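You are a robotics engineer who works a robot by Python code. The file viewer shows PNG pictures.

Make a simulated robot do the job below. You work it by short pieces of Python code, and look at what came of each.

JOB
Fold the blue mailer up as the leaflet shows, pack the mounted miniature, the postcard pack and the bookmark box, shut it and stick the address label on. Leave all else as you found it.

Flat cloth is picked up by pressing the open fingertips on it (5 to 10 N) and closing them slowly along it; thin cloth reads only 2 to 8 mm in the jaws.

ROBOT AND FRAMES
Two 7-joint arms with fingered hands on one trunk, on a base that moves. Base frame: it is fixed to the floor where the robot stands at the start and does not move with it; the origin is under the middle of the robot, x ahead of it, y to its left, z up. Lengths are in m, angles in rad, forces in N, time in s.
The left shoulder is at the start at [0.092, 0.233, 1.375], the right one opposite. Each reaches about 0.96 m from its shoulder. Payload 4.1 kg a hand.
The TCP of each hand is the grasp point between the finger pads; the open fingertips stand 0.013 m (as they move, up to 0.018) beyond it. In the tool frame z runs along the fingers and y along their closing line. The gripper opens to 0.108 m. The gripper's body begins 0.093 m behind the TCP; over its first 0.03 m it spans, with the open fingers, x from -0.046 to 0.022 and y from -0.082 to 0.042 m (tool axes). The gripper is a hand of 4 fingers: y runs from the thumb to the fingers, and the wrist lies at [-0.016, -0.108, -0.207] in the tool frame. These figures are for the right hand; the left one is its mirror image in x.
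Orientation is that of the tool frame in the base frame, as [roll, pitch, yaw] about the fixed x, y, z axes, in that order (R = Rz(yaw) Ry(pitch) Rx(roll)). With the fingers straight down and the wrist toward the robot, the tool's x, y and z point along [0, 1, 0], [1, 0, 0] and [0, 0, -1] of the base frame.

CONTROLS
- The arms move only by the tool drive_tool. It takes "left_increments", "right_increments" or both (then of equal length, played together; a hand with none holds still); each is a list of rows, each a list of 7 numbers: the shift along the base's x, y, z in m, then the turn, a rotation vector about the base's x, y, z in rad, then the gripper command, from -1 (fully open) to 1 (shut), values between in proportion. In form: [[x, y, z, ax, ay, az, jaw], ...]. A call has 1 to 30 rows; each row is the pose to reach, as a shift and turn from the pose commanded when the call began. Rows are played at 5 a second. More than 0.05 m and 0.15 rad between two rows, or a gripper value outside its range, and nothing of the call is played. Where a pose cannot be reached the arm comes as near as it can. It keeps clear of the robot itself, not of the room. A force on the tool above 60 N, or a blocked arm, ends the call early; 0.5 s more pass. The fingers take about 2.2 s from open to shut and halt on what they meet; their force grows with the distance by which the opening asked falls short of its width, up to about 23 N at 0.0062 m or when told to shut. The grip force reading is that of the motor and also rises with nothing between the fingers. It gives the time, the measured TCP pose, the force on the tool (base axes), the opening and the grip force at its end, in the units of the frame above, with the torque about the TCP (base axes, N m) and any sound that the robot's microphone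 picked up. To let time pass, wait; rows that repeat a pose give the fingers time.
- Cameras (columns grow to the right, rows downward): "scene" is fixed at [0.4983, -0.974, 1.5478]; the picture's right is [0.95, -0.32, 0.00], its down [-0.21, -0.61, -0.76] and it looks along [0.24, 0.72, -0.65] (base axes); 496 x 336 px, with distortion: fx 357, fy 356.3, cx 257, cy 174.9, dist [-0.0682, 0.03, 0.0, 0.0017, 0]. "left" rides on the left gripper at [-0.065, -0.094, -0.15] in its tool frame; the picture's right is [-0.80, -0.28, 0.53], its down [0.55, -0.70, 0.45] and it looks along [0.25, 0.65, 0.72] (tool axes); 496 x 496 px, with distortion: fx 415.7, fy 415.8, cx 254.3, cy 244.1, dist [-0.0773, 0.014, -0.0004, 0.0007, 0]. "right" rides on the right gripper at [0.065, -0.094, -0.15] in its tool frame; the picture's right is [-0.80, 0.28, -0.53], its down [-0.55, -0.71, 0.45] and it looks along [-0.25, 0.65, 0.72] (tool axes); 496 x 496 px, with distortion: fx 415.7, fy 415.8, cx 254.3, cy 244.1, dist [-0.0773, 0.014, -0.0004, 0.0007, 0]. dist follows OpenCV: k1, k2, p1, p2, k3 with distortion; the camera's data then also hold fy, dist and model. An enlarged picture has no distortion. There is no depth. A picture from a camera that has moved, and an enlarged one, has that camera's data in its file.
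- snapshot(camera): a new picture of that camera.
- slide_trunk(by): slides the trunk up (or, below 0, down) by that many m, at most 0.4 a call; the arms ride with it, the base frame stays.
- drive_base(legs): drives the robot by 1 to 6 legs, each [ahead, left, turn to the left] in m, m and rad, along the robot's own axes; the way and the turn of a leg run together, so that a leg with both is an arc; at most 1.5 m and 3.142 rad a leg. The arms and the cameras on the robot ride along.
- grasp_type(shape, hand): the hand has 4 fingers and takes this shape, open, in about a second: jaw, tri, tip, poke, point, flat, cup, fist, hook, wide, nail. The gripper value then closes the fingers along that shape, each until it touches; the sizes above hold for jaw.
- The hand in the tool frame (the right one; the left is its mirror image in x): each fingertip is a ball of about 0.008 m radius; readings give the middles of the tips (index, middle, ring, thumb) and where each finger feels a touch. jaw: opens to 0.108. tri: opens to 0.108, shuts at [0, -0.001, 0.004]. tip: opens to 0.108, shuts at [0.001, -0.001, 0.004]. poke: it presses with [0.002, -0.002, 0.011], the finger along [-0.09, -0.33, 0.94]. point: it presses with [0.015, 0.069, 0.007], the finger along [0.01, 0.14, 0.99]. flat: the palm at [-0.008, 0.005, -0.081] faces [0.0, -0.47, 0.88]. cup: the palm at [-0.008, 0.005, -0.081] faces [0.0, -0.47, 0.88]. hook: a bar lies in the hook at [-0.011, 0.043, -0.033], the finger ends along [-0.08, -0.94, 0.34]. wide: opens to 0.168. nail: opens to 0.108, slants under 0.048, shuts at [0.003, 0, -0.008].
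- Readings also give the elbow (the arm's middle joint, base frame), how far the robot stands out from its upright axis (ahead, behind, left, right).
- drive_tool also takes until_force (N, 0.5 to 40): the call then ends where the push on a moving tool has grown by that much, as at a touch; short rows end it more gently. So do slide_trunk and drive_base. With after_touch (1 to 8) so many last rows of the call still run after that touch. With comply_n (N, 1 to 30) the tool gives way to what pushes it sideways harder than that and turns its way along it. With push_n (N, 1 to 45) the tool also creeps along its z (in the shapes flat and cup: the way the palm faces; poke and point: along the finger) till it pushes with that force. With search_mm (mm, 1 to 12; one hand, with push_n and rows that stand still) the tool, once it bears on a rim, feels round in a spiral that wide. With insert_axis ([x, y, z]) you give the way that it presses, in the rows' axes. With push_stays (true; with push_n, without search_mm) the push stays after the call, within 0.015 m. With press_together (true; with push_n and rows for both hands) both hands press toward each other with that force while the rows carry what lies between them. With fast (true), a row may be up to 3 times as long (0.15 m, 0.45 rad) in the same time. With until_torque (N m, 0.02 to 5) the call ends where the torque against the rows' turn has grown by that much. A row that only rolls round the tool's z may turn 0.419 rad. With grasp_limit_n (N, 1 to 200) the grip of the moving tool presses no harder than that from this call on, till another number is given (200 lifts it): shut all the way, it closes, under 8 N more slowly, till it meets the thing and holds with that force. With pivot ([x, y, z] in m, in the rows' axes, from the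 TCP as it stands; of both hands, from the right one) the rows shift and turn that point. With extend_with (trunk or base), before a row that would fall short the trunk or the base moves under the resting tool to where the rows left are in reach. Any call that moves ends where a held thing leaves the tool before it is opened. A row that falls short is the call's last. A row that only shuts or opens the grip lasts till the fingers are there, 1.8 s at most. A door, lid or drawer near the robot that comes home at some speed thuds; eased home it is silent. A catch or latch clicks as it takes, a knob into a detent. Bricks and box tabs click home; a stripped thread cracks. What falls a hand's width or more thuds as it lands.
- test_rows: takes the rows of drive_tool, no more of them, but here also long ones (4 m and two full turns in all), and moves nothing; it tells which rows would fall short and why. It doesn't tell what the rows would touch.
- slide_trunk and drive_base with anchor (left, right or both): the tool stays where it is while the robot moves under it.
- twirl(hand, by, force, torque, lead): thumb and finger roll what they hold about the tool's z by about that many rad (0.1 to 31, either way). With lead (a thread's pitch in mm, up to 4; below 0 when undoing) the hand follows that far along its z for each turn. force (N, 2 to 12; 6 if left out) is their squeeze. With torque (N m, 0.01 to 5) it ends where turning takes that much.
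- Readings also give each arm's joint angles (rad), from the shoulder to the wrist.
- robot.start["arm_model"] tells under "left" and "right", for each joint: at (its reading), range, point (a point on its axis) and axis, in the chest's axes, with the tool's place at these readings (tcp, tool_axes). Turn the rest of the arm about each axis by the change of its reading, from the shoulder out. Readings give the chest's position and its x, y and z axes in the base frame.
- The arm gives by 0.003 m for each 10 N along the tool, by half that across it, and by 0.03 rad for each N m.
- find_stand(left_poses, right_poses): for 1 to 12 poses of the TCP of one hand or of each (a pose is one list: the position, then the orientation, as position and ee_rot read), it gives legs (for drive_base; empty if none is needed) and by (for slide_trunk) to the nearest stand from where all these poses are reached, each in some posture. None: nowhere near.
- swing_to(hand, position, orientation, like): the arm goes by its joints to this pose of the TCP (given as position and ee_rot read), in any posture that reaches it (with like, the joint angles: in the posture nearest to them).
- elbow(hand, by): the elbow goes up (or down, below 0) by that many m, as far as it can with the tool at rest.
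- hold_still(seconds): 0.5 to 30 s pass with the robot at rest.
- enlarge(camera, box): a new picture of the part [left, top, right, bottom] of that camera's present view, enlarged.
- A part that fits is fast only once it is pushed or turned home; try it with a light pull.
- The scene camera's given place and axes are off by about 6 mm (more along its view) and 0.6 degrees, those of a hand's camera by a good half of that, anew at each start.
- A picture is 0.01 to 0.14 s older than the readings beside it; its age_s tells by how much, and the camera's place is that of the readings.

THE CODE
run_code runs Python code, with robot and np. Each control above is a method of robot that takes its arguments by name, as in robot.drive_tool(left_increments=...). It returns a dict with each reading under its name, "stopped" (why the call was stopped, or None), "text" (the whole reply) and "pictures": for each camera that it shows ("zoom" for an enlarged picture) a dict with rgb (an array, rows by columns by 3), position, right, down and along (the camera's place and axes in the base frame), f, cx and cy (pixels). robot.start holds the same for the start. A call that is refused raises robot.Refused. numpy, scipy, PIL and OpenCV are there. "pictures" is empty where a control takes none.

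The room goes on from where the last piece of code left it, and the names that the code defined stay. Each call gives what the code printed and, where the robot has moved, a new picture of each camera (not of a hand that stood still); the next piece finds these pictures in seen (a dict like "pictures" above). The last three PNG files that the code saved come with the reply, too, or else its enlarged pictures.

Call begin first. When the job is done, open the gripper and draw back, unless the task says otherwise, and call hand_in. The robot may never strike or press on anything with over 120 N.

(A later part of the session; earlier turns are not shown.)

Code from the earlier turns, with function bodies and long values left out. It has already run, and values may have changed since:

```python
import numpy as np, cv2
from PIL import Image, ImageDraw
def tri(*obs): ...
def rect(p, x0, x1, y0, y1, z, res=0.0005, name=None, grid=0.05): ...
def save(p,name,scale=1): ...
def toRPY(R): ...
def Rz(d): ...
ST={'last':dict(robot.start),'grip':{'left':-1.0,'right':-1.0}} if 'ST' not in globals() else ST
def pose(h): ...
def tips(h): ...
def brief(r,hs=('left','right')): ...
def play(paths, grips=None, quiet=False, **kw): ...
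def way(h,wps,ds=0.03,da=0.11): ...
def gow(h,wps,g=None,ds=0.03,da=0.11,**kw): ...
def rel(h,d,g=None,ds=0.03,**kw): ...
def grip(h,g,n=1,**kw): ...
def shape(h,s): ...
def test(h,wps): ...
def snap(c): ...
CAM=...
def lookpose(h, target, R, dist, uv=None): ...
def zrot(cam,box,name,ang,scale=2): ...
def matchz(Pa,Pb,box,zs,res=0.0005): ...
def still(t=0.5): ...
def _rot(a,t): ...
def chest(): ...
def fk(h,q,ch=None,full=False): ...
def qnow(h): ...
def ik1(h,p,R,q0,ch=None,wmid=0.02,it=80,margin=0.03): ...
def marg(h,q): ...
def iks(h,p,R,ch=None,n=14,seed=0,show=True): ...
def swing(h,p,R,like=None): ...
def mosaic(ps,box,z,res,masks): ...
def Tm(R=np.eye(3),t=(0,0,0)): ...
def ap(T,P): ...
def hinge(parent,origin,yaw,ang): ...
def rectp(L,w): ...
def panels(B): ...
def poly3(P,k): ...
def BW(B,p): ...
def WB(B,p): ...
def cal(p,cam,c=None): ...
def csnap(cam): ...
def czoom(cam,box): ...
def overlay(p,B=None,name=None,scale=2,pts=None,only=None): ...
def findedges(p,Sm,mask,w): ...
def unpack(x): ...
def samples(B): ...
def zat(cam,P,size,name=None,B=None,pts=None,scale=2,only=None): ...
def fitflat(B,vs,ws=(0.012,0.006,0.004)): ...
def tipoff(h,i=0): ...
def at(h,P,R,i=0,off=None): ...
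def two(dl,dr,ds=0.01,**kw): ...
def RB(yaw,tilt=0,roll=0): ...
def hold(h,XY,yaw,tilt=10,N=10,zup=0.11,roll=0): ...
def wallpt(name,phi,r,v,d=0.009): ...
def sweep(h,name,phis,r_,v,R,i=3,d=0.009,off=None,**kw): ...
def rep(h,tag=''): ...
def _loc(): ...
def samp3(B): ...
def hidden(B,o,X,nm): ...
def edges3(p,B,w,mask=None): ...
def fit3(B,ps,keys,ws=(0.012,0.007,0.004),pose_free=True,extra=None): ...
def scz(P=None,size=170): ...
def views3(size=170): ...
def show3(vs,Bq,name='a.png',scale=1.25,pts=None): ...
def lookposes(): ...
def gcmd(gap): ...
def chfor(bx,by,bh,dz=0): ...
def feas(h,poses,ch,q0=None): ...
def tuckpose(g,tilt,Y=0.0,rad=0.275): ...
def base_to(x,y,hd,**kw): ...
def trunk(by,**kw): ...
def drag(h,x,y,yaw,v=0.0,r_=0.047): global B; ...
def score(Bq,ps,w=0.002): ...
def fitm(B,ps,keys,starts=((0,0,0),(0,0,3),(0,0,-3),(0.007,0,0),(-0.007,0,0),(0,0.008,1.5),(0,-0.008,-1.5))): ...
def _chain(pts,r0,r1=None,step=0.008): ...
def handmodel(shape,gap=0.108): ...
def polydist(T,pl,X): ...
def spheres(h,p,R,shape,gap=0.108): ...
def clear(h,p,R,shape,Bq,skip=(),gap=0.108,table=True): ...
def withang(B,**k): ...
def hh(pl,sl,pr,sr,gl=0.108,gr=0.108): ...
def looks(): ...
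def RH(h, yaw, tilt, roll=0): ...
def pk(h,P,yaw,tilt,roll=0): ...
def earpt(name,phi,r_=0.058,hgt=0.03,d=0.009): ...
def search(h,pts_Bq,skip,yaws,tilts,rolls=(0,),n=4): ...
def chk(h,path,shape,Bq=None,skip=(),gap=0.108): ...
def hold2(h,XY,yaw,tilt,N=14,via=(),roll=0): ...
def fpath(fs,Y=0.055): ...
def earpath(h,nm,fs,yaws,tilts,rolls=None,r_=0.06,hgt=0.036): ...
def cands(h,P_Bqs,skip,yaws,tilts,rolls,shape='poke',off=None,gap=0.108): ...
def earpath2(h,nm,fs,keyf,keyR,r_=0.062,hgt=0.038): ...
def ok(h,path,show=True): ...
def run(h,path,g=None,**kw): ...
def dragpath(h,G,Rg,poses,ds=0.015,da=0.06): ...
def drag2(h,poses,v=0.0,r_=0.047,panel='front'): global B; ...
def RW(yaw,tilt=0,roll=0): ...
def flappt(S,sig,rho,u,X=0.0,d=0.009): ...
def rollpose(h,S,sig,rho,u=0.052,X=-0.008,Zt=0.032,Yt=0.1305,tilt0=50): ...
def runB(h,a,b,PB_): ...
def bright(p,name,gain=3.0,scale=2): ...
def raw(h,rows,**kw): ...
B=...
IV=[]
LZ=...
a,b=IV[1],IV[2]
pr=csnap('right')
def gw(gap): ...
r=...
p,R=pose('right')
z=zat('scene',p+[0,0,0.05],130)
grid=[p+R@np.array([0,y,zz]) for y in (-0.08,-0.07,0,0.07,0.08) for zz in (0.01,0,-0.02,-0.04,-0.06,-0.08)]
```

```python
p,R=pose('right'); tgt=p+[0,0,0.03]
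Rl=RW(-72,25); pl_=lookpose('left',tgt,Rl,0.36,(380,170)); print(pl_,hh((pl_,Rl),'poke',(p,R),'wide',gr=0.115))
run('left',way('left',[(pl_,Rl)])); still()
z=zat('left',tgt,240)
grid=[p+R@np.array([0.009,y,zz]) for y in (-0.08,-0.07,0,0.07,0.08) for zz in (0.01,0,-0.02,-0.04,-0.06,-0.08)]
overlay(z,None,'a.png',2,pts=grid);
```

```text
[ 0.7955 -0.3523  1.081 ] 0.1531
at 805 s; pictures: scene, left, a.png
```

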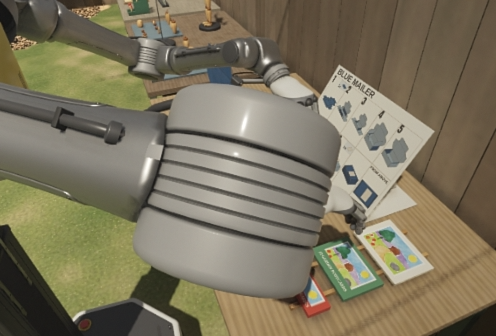

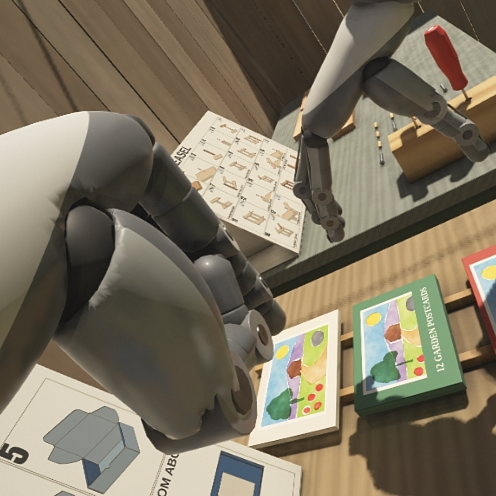

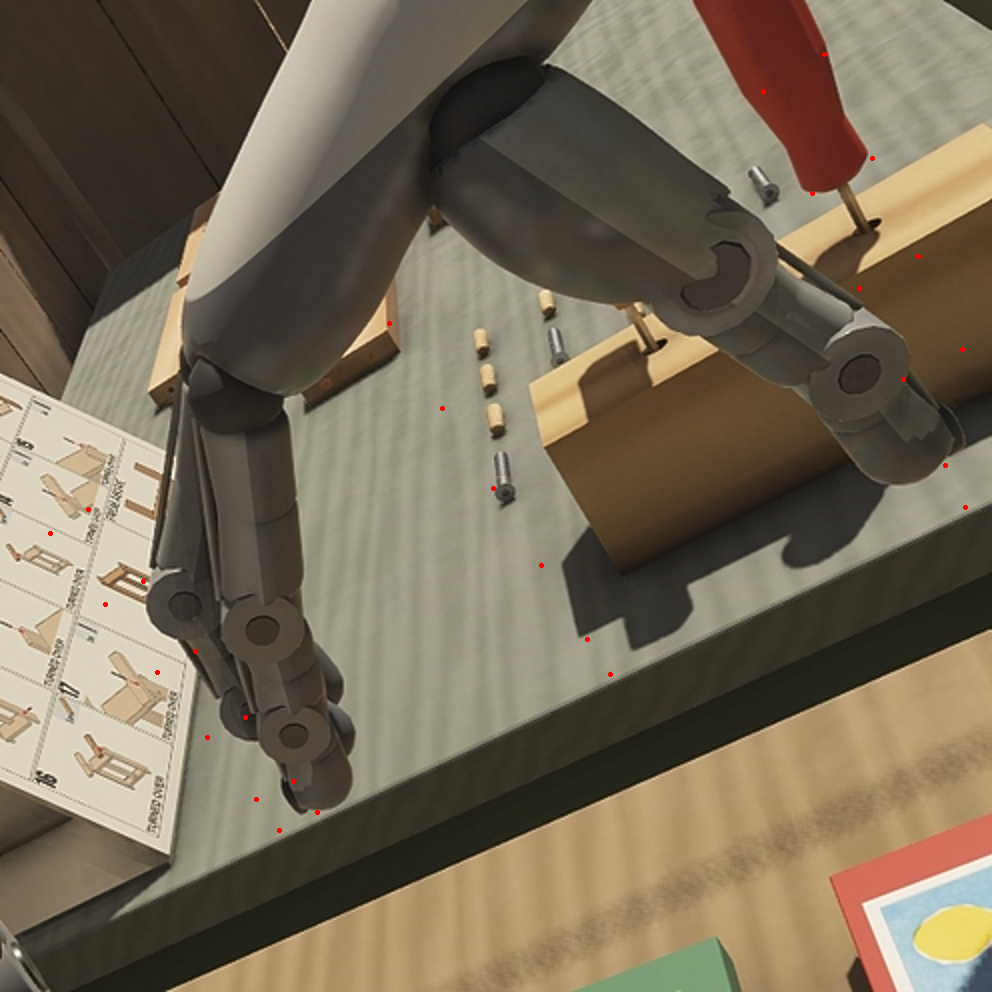

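```python
MIN={'c':np.array([0.9745,-0.541]),'yaw':3.5,'L':0.170,'W':0.115,'z':0.838,'t':0.007}
PC={'c':np.array([0.840,-0.549]),'yaw':3.2,'L':0.152,'W':0.108,'z':0.843,'t':0.012}
def corners(it,z=None):
    Z=Rz(it['yaw']); return np.array([np.r_[it['c'],it['z'] if z is None else z]+Z@np.array([sx*it['W']/2,sy*it['L']/2,0]) for sx,sy in ((1,1),(1,-1),(-1,-1),(-1,1))])
trunk(-0.08,anchor='both')
Rg=RW(3.5,0)
run('right',way('right',[(np.r_[MIN['c']+[0.0035,0.006],0.93],Rg),(np.r_[MIN['c']+[0.0035,0.006],0.865],Rg)]),g=gw(0.128))
Rl=RW(-65,5); pl_=lookpose('left',[0.92,-0.53,0.84],Rl,0.38,(380,200)); print(pl_,hh((pl_,Rl),'poke',pose('right'),'wide',gr=0.13))
run('left',way('left',[(pl_,Rl)])); still()
pts=np.vstack([corners(MIN),corners(PC),tips('right')])
z=zat('left',[0.92,-0.53,0.85],240,'a.png',pts=pts,scale=1.7); overlay(csnap('right'),None,'b.png',1.7,pts=pts); print(tips('right'))
```

```text
chest [0.1389, -0.3346, 1.3063] None
[ 0.932  -0.3588  0.9787] 0.076
[[ 1.0481 -0.5216  0.8661]
 [ 1.0499 -0.5401  0.8661]
 [ 1.0508 -0.5584  0.8697]
 [ 0.9075 -0.5482  0.8685]]
at 813 s; pictures: scene, right, left, a.png, b.png
```

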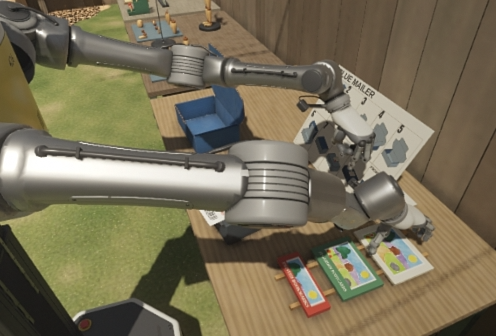

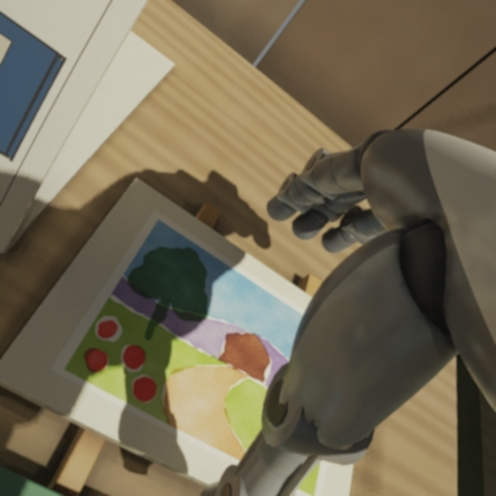

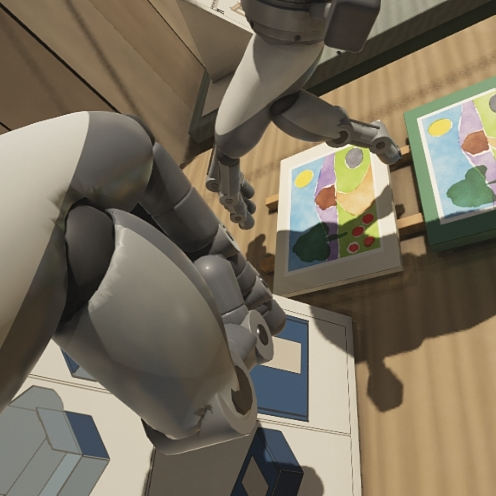

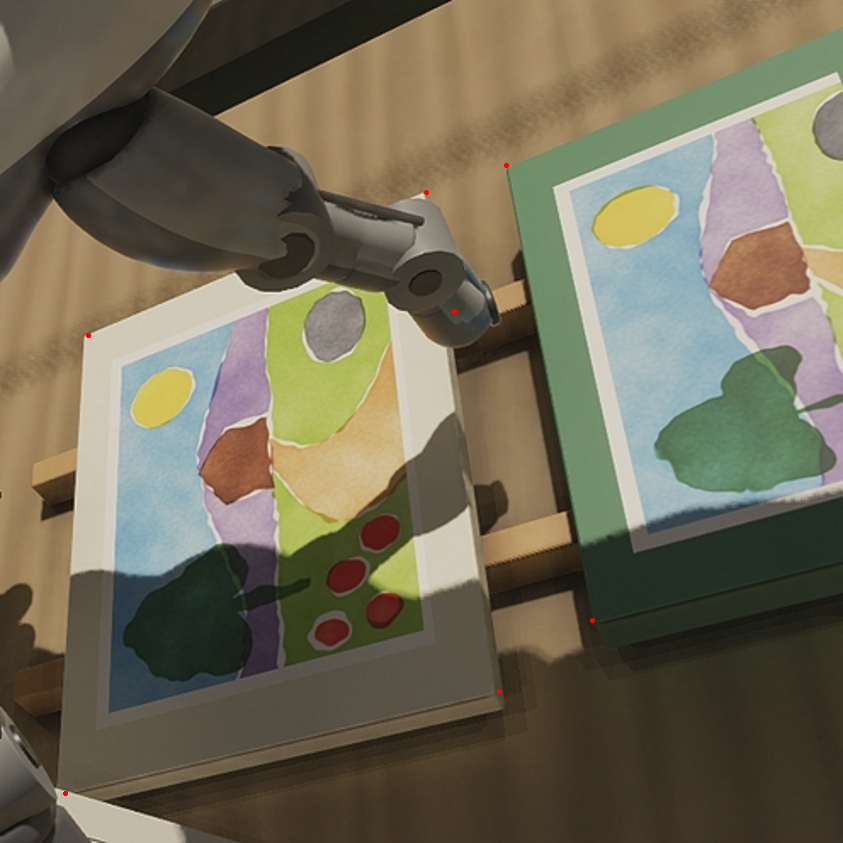

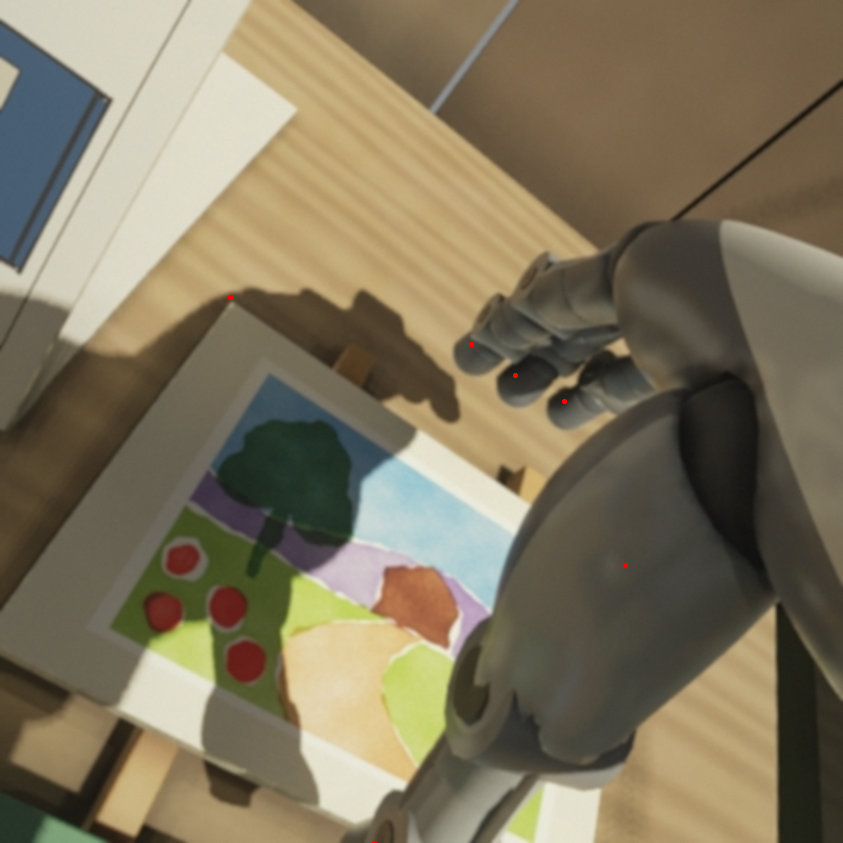

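```python
import os
print(MIN,PC,B)
for h in ('left','right'): print(h,pose(h)[0],np.degrees(toRPY(pose(h)[1])),qnow(h)); print(tips(h))
save(csnap('left'),'a.png',1.5); save(csnap('right'),'b.png',1.5); save(csnap('scene'),'c.png',2)
```

```text
{'c': array([ 0.9745, -0.541 ]), 'yaw': 3.5, 'L': 0.17, 'W': 0.115, 'z': 0.838, 't': 0.007} {'c': array([ 0.84 , -0.549]), 'yaw': 3.2, 'L': 0.152, 'W': 0.108, 'z': 0.843, 't': 0.012} {'x': 0.6551276257154415, 'y': 0.15649926006498077, 'yaw': 7.003838009502961, 'ang': {'front': 86.79870473811259, 'back': 88.08232145823862, 'lid': 6.1281480079798, 'tuck': 1.6422819186434825, 'efL': 90, 'ebL': 90, 'efR': 90, 'ebR': 90, 'sideL': 91.95246351876261, 'rollL': 180, 'sideR': 90, 'rollR': 180}, 'z': 0.823}
left [ 0.9353 -0.3609  0.9792] [175.0386  -0.2865  25.1528] [ 1.155  0.298 -0.813  0.988  1.299 -1.004 -0.466]
[[ 0.9339 -0.3629  0.9756]
 [ 0.9399 -0.3495  1.0291]
 [ 0.9538 -0.3383  1.0386]
 [ 0.9268 -0.3575  1.0224]]
right [ 0.9774 -0.5347  0.8644] [-179.966     0.1719   93.5067] [ 1.389  0.539 -2.121  1.011  1.058 -0.363  1.375]
[[ 1.0481 -0.5216  0.8661]
 [ 1.0499 -0.5401  0.8661]
 [ 1.0508 -0.5584  0.8697]
 [ 0.9075 -0.5482  0.8685]]
at 813 s; pictures: a.png, b.png, c.png
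```

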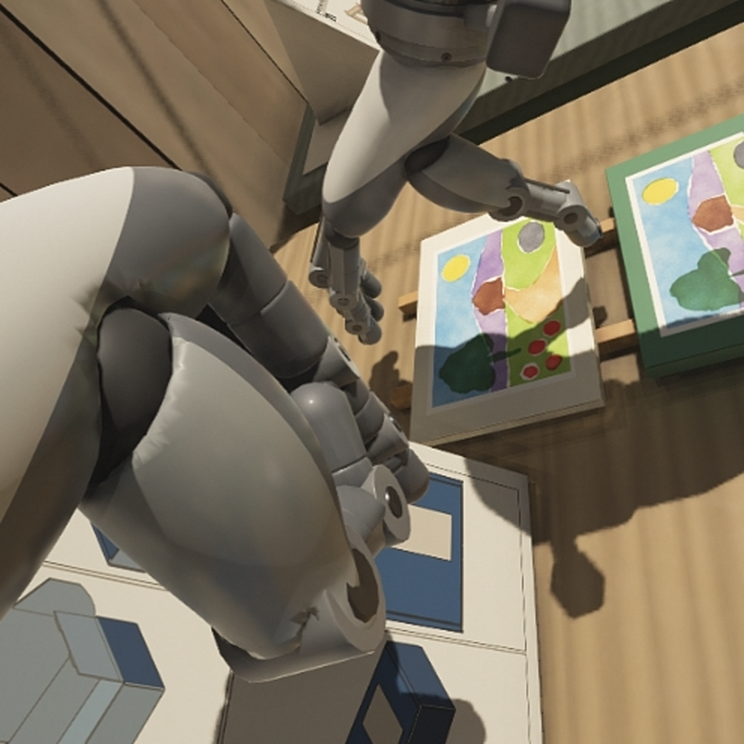

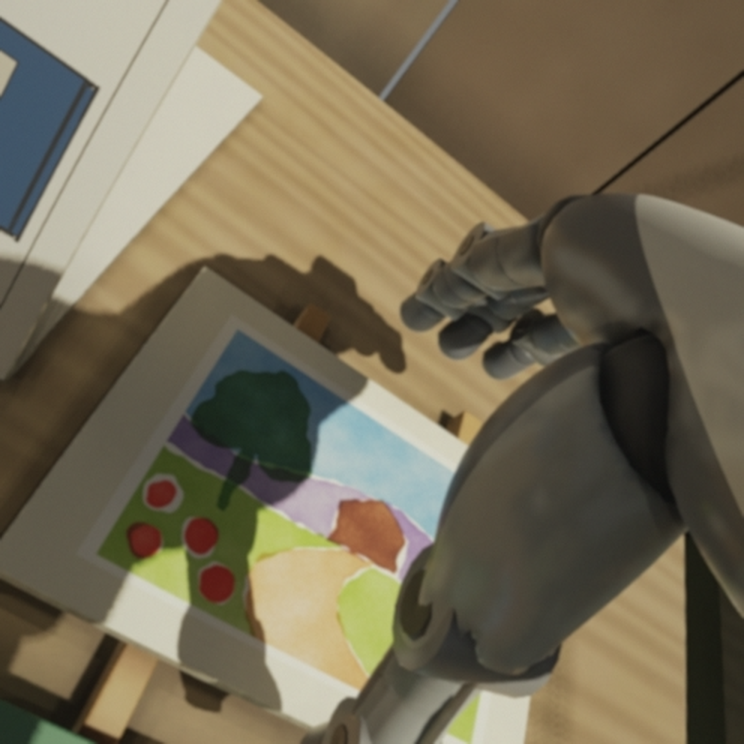

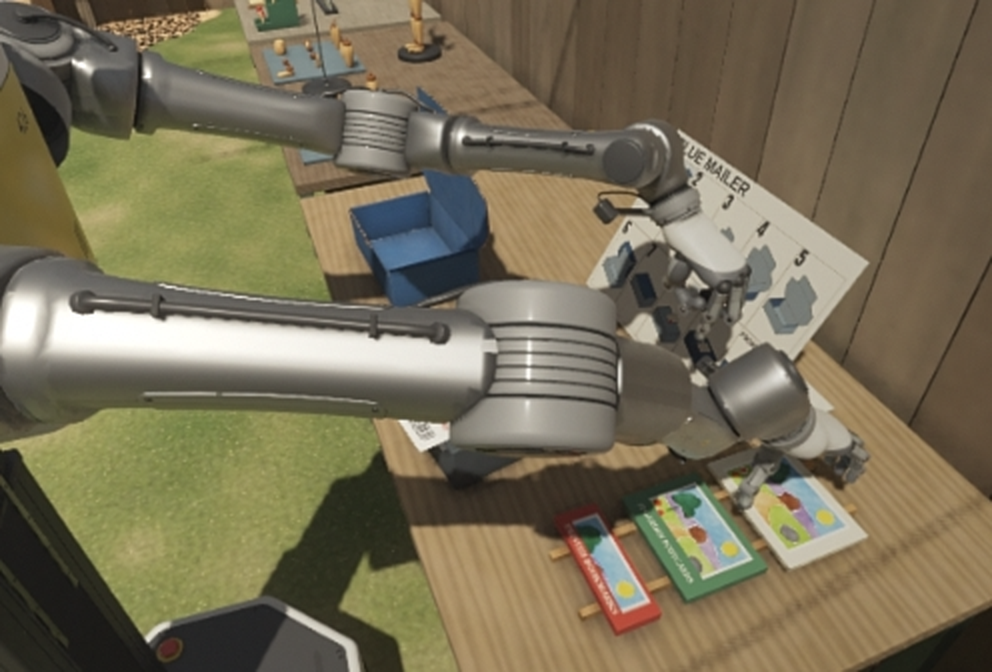

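```python
h='right'
p,R=pose(h); Rg=RW(3.5,0)
G=np.array([0.9757,-0.5347,0.8355])
r=play({h:way(h,[(np.r_[G[:2],0.852],Rg)],ds=0.006)},{h:gw(0.128)},until_force=2,quiet=True); still(0.5); print(tips(h))
r=play({h:way(h,[(G,Rg)],ds=0.003)},{h:gw(0.128)},until_force=2); r=still(0.6); brief(r,(h,)); print(tips(h))
zat('left',[0.96,-0.545,0.835],260,'a.png',scale=1.5); save(csnap('right'),'b.png',1.5)
```

```text
[[ 1.0459 -0.5226  0.8533]
 [ 1.0477 -0.5411  0.8533]
 [ 1.0486 -0.5594  0.8569]
 [ 0.9053 -0.5492  0.8557]]
t=817.2 stop=None
  r p=[ 0.975  -0.5331  0.8361] e=[180.   -0.2  93.6] F=[-0.5 -0.5 -0.3] gap=0.1283 gf=0.1
t=817.8 stop=None
  r p=[ 0.975  -0.5331  0.836 ] e=[180.   -0.3  93.6] F=[-0.5 -0.2 -0.6] gap=0.1283 gf=0.0
  | left_mean force: [-0.29, 0.31, -0.31]
  | right_mean force: [-0.03, 0.19, -0.15]
[[ 1.0457 -0.5199  0.8379]
 [ 1.0475 -0.5383  0.8377]
 [ 1.0484 -0.5567  0.8412]
 [ 0.9051 -0.5468  0.8399]]
at 818 s; pictures: scene, right, a.png, b.png
```

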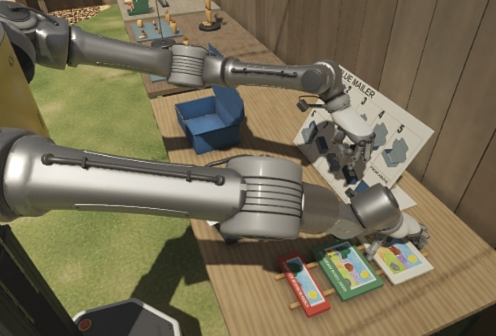

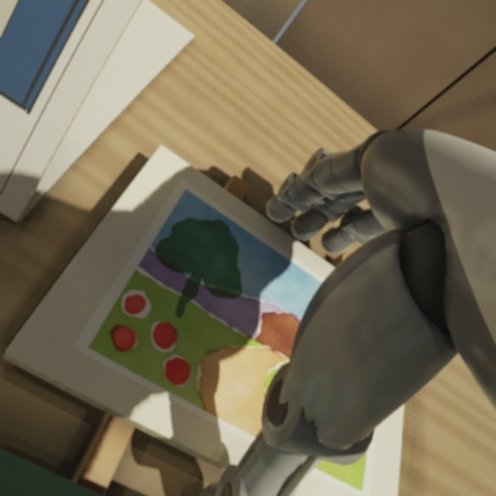

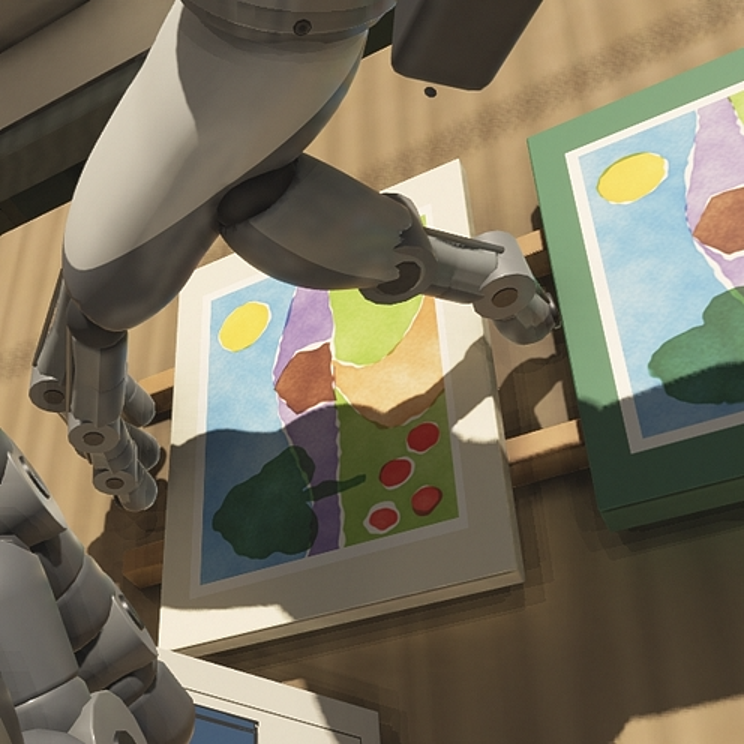

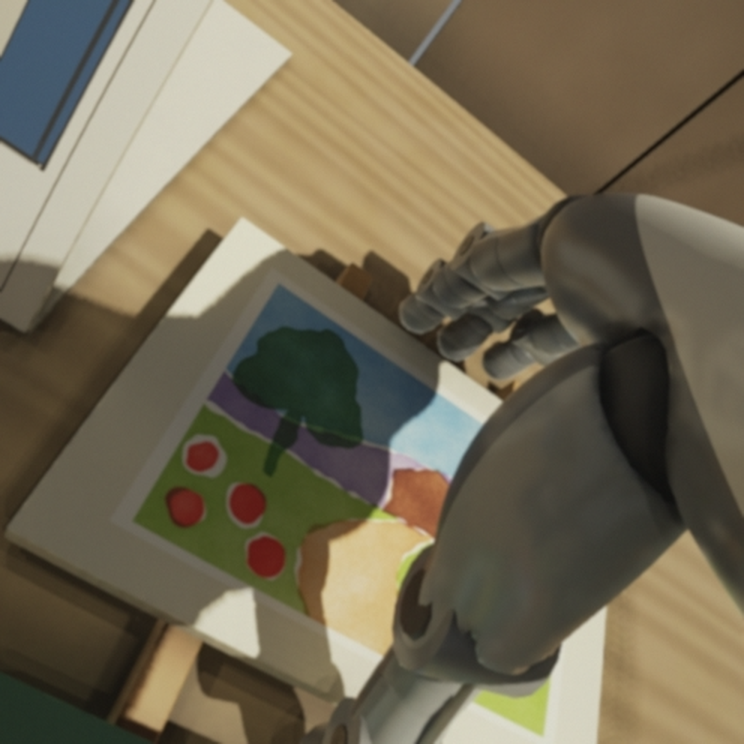

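```python
r=raw(h,[[0,0,-0.0012,0,0,0,gw(0.128)],[0,0,-0.0025,0,0,0,gw(0.128)]],until_force=2)
r=raw(h,[[0,0,0,0,0,0,gw(0.122)],[0,0,0,0,0,0,gw(0.117)],[0,0,0,0,0,0,gw(0.112)]]+[[0,0,0,0,0,0,gw(0.105)]]*3,grasp_limit_n=9)
r=still(0.6); brief(r,(h,)); print(tips(h), r.get('right_touch'))
zat('left',[0.96,-0.545,0.835],260,'a.png',scale=1.5); save(csnap('right'),'b.png',1.5)
```

```text
right stop  [ 0.9757 -0.5344  0.8335] gap 0.1283 gf 0.1 F [0.0, -0.6, -0.2] []
right stop  [ 0.9751 -0.5325  0.8345] gap 0.1178 gf 8.7 F [-0.13, -0.07, 0.88] []
t=821.7 stop=None
  r p=[ 0.9751 -0.5326  0.8345] e=[-180.    -0.3   93.6] F=[-0.6  0.   2.3] gap=0.1176 gf=9.0
  | left_mean force: [-0.35, 0.18, 0.39]
  | right_mean force: [-0.17, -0.13, 1.84]
  | right_touch: [[0.0089, 0.0589, -0.0049], [-0.0101, 0.0585, 0.0023], [-0.0274, 0.0584, -0.0012], [-0.0068, -0.0559, -0.0052]]
[[ 1.0399 -0.5201  0.8331]
 [ 1.0408 -0.5387  0.8318]
 [ 1.0419 -0.557   0.8354]
 [ 0.9137 -0.5441  0.8337]] [[0.0089, 0.0589, -0.0049], [-0.0101, 0.0585, 0.0023], [-0.0274, 0.0584, -0.0012], [-0.0068, -0.0559, -0.0052]]
at 822 s; pictures: scene, right, a.png, b.png
```

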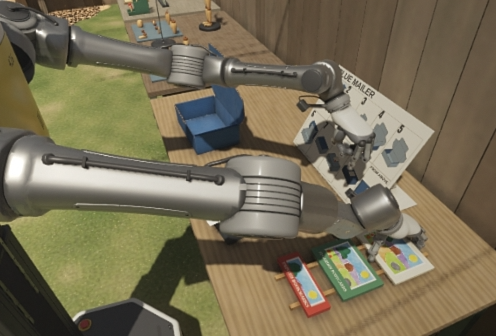

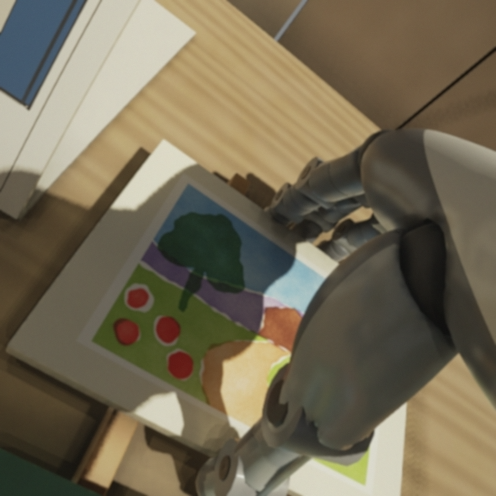

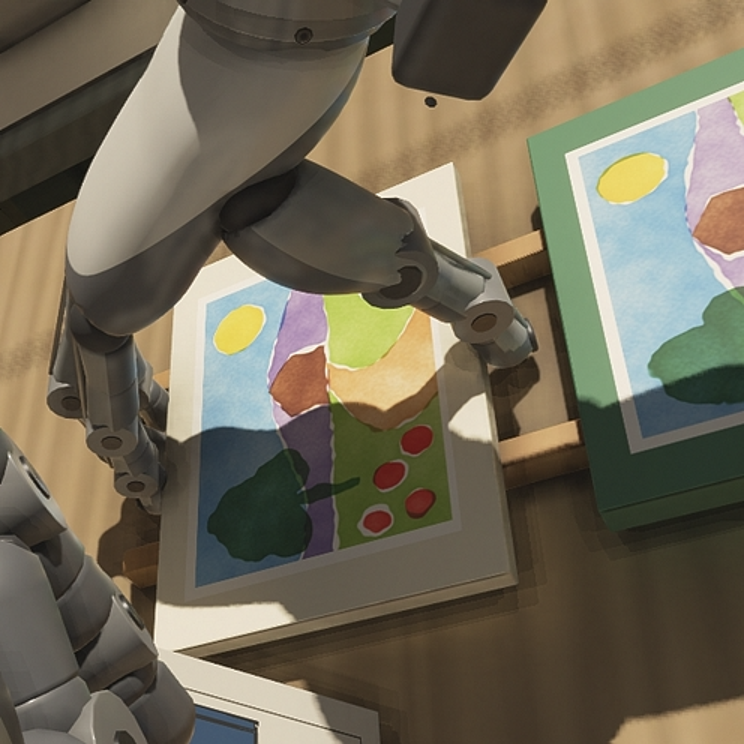

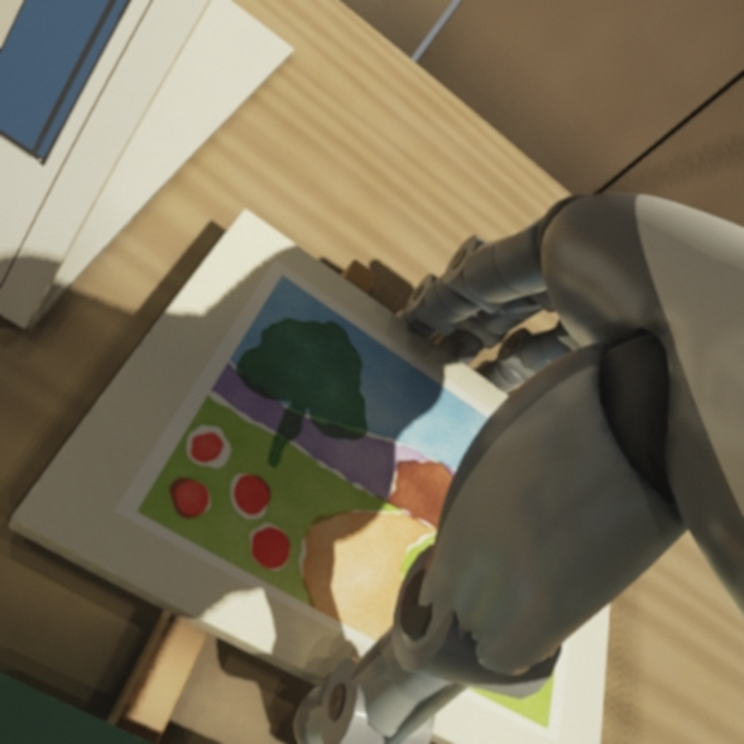

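```python
gg=gw(0.105)
r=raw(h,[[0,0,z,0,0,0,gg] for z in (0.002,0.005,0.009,0.014,0.02,0.026,0.03)])
r=still(0.8); brief(r,(h,)); print(tips(h))
zat('left',[0.96,-0.545,0.86],280,'a.png',scale=1.5); save(csnap('right'),'b.png',1.5)
```

```text
right stop  [ 0.9758 -0.5333  0.8635] gap 0.117 gf 8.5 F [-0.2, 0.2, -0.2] []
t=824.6 stop=None
  r p=[ 0.9759 -0.5334  0.8636] e=[180.   -0.3  93.6] F=[-0.2 -0.2 -0.6] gap=0.1168 gf=9.0
  | left_mean force: [-0.29, -0.07, 0.01]
  | right_mean force: [-0.07, -0.09, -0.72]
  | right_touch: [[0.0091, 0.0585, -0.0044], [-0.0104, 0.0579, 0.0023], [-0.0269, 0.0583, -0.0012], [-0.0073, -0.0565, -0.0024]]
[[ 1.0406 -0.5202  0.862 ]
 [ 1.0406 -0.539   0.8614]
 [ 1.0413 -0.5568  0.8631]
 [ 0.9127 -0.545   0.8631]]
at 825 s; pictures: scene, right, a.png, b.png
```

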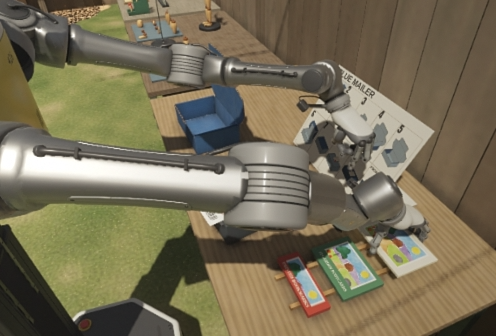

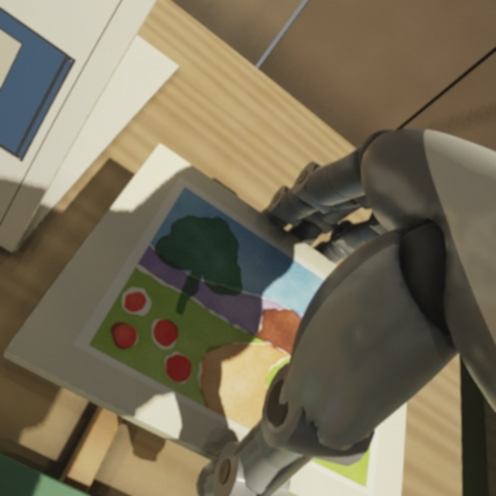

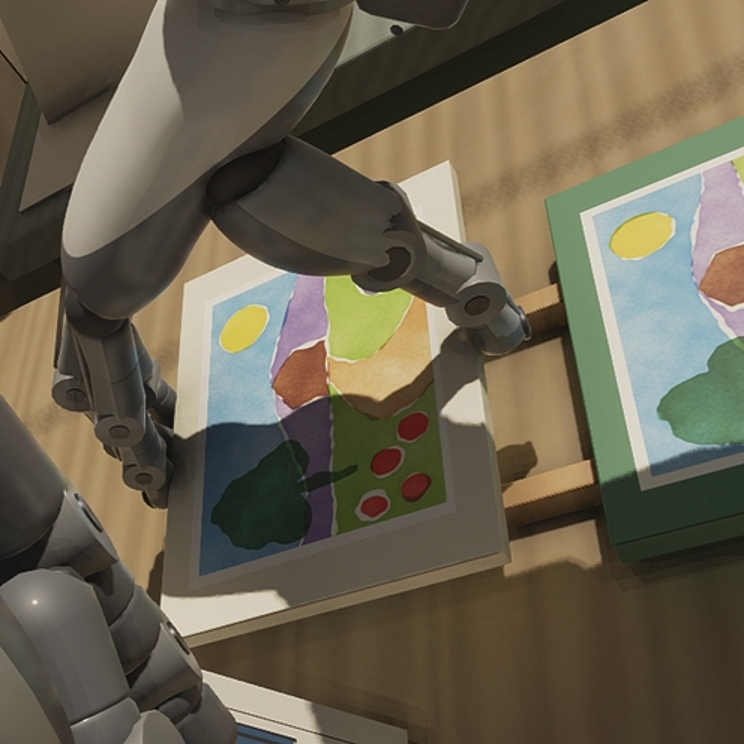

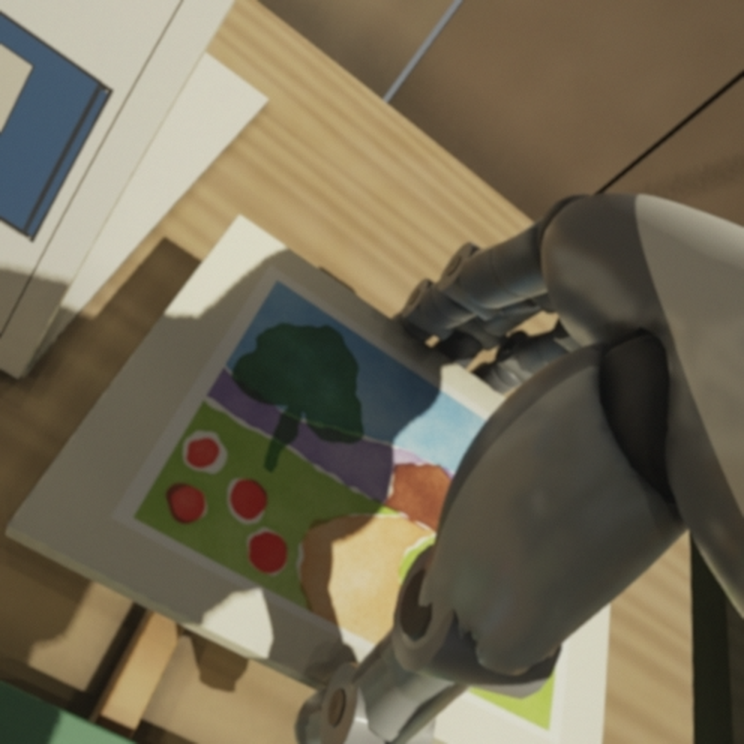

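```python
pl=way('left',[([0.86,-0.33,1.03],RW(-65,5)),([0.72,-0.2,1.1],RW(-50,5)),([0.62,-0.06,1.1],RW(-35,10))],ds=0.03)
run('left',pl)
pr=way('right',[([0.97,-0.5335,0.90],RW(3.5,0)),([0.90,-0.52,0.98],RW(4,0)),([0.74,-0.45,1.0],RW(7,0))],ds=0.018)
run('right',pr,gg)
r=still(0.8); brief(r); print(qnow('left'),qnow('right'))
save(csnap('scene'),'c.png',2); save(csnap('right'),'b.png',1.5); save(csnap('left'),'a.png',1.5)
```

```text
t=835.0 stop=None
  l p=[ 0.6184 -0.0596  1.1002] e=[170.    0.3  54.7] F=[-0.2 -0.3  0.5] gap=0.0000 gf=0.2
  r p=[ 0.7422 -0.4504  0.9996] e=[-180.     0.    97.3] F=[ 0.   0.9 -1. ] gap=0.1160 gf=9.4
  | left_mean force: [-0.01, -0.13, -0.03]
  | right_mean force: [0.03, 0.27, -0.78]
  | right_touch: [[0.0086, 0.0586, -0.0042], [-0.0092, 0.0579, 0.002], [-0.0269, 0.0579, -0.001], [-0.0063, -0.057, -0.0028]]
[ 1.494  1.763 -1.99   2.515  0.398 -0.403  1.178] [ 1.583  0.932 -2.005  2.145  0.538 -0.976  1.913]
at 835 s; pictures: scene, right, left, c.png, b.png, a.png
```

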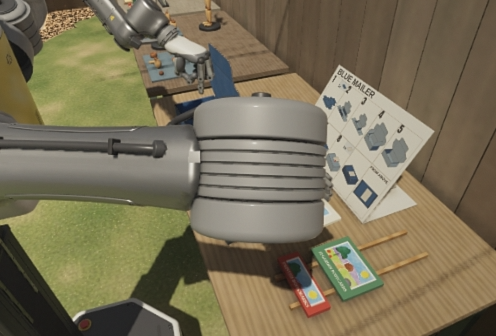

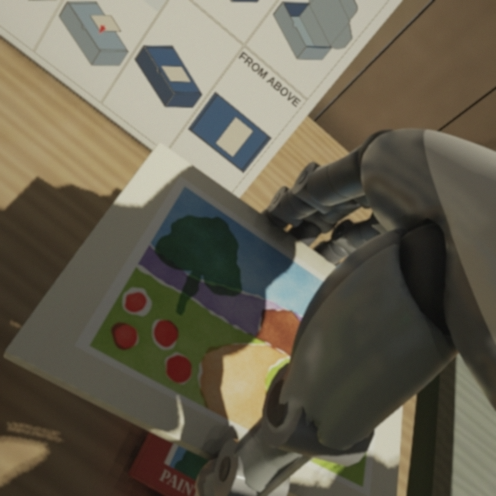

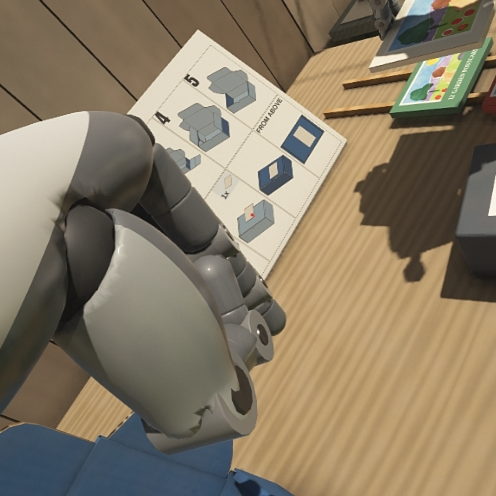

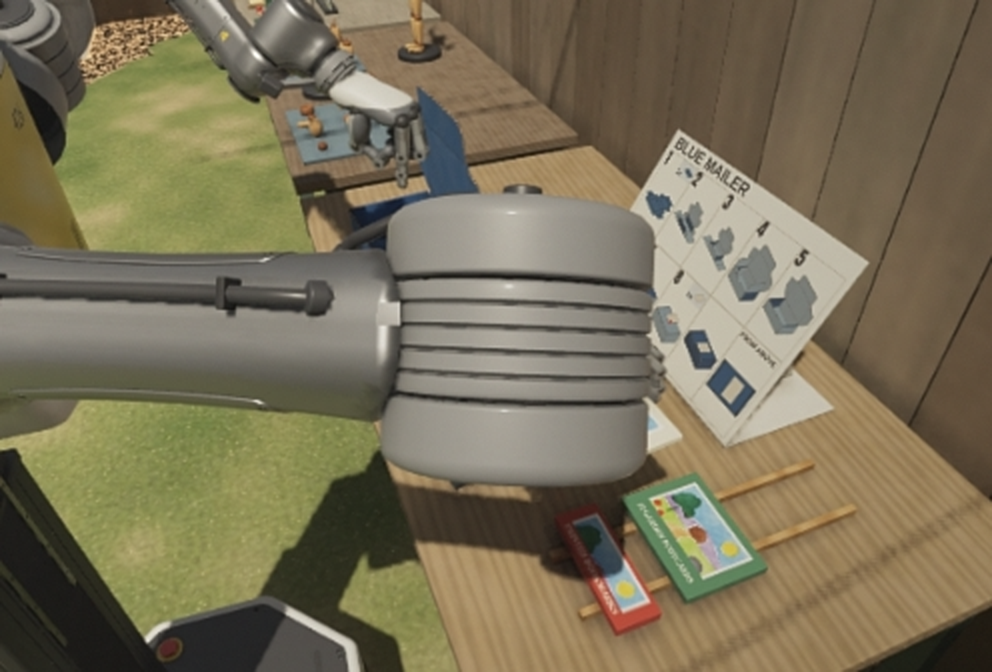

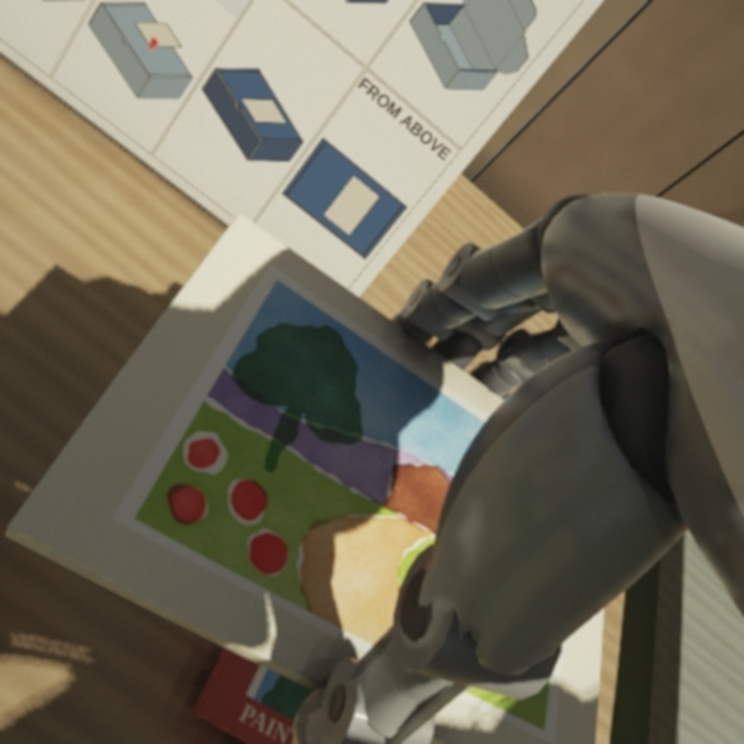

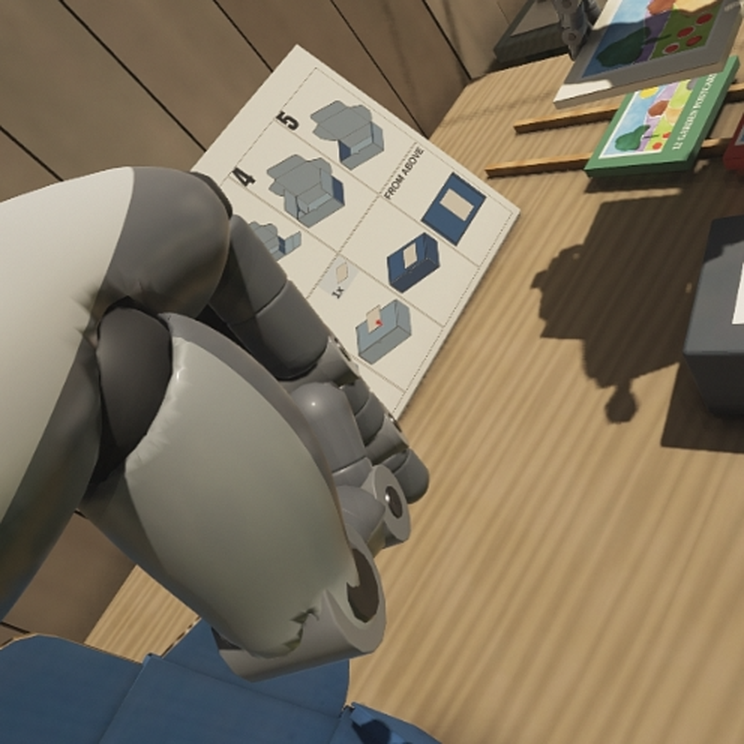

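```python
print(ST['last']['left_elbow'],ST['last']['right_elbow'],ST['last']['stands out'])
r=base_to(-0.01,-0.334,0)
r=base_to(-0.01,0.2,0)
r=still(0.8); brief(r)
save(csnap('scene'),'c.png',2); overlay(csnap('right'),B,'b.png',1.5); overlay(csnap('left'),B,'a.png',1.5)
```

```text
[0.2938, 0.264, 1.4208] [0.5496, -0.7618, 1.3799] [0.695, 0.289, 0.683, 0.51]
base [-0.0103, -0.3382, 0.003] None
base [-0.0065, 0.2095, -0.005] None
t=841.8 stop=None
  l p=[0.4789 0.4841 1.101 ] e=[170.1   0.2  54.8] F=[ 0.3 -0.4  0.4] gap=0.0000 gf=0.0
  r p=[0.6032 0.0933 0.9987] e=[180.    0.   97.3] F=[ 0.6 -0.3 -0.5] gap=0.1162 gf=9.0
  | left_mean force: [-0.07, 0.38, 0.18]
  | right_mean force: [0.09, 0.2, -0.73]
  | right_touch: [[0.0085, 0.0581, -0.0046], [-0.0099, 0.0577, 0.0021], [-0.0278, 0.0579, -0.0008], [-0.0064, -0.0569, -0.0031]]
at 842 s; pictures: scene, right, left, c.png, b.png, a.png
```

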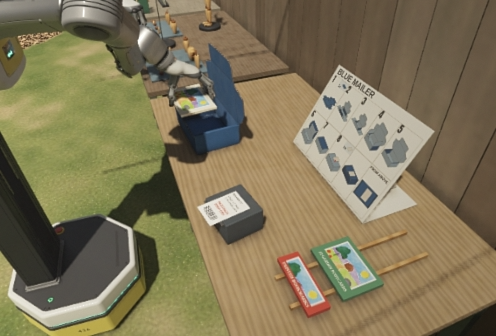

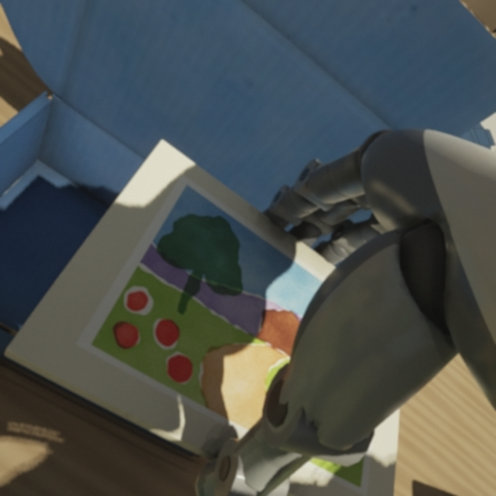

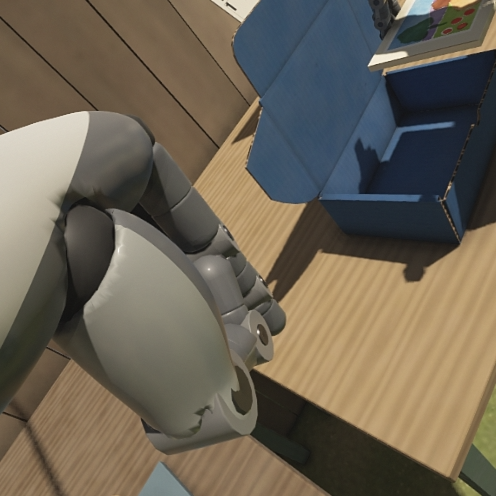

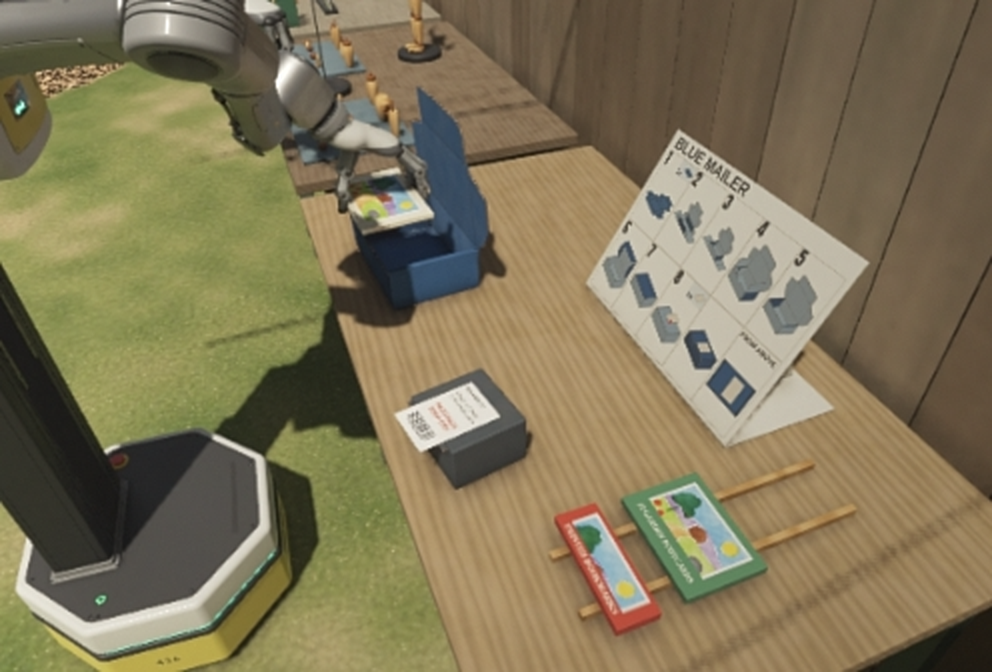

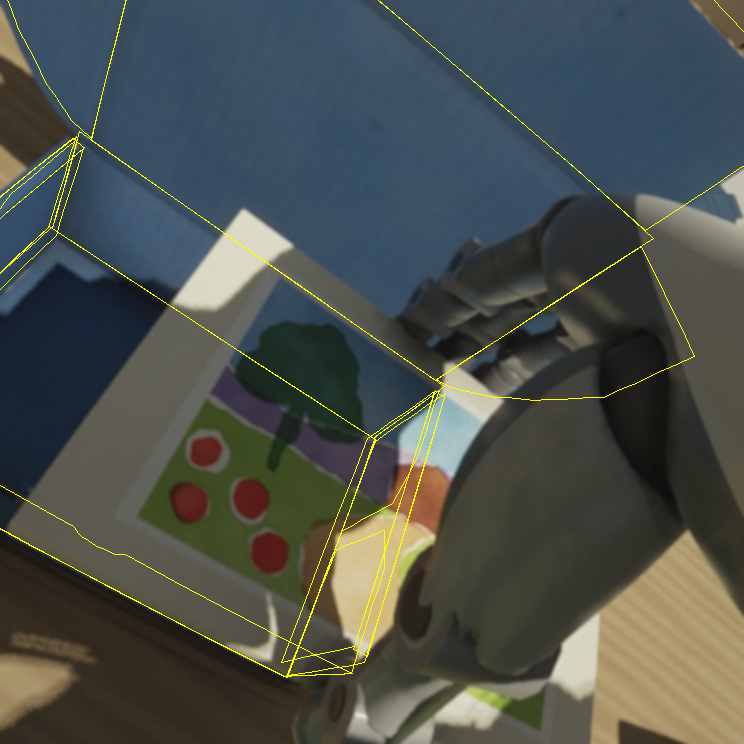

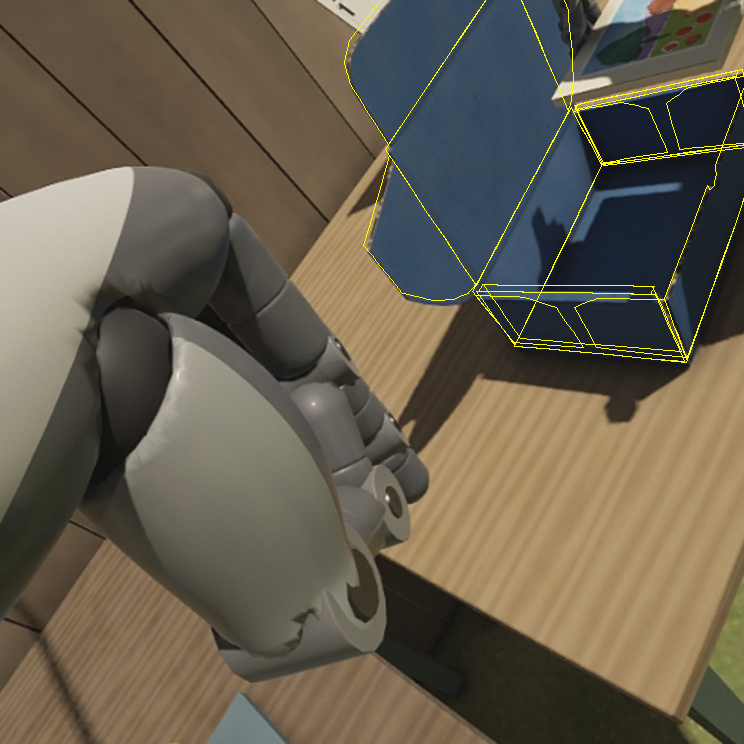

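```python
def camdir(h,R,uv):
    c,Rcam=CAM[h]; d=np.array([(uv[0]-254.3)/415.7,(uv[1]-244.1)/415.7,1]); d/=np.linalg.norm(d); return R@Rcam@d
def viewR(h,az,tilt,uv,roll=0):
    d=camdir(h,RW(0,tilt,roll),uv); return RW(az-np.degrees(np.arctan2(d[1],d[0])),tilt,roll), az-np.degrees(np.arctan2(d[1],d[0])), np.degrees(np.arcsin(d[2]))
for tl in (-10,0,10):
    R_,yw,el=viewR('left',B['yaw']-90,tl,(380,200)); p_=lookpose('left',BW(B,[0,0,0.06]),R_,0.36,(380,200)); print(tl,yw,el,p_,WB(B,p_),feas('left',[(p_,R_)],chest(),qnow('left')),clear('left',p_,R_,'poke',B))
```

```text
-10 -77.0844069998583 -62.440816573378974 [0.713  0.2722 1.0361] [0.0715 0.1078 0.2151] ['0.94/j6'] (-0.0097, 'idx', 'tuck')
0 -78.50368606753631 -52.44903993342013 [0.7107 0.2956 1.0164] [0.0722 0.1313 0.1954] ['0.75/j3'] (-0.0104, 'body', 'tuck')
10 -79.2835181760381 -42.454195652037015 [0.7086 0.3161 0.9926] [0.0725 0.1519 0.1716] ['0.81/j3'] (-0.0061, 'idx', 'wingL')
at 842 s; pictures: none, as the robot has not moved
```

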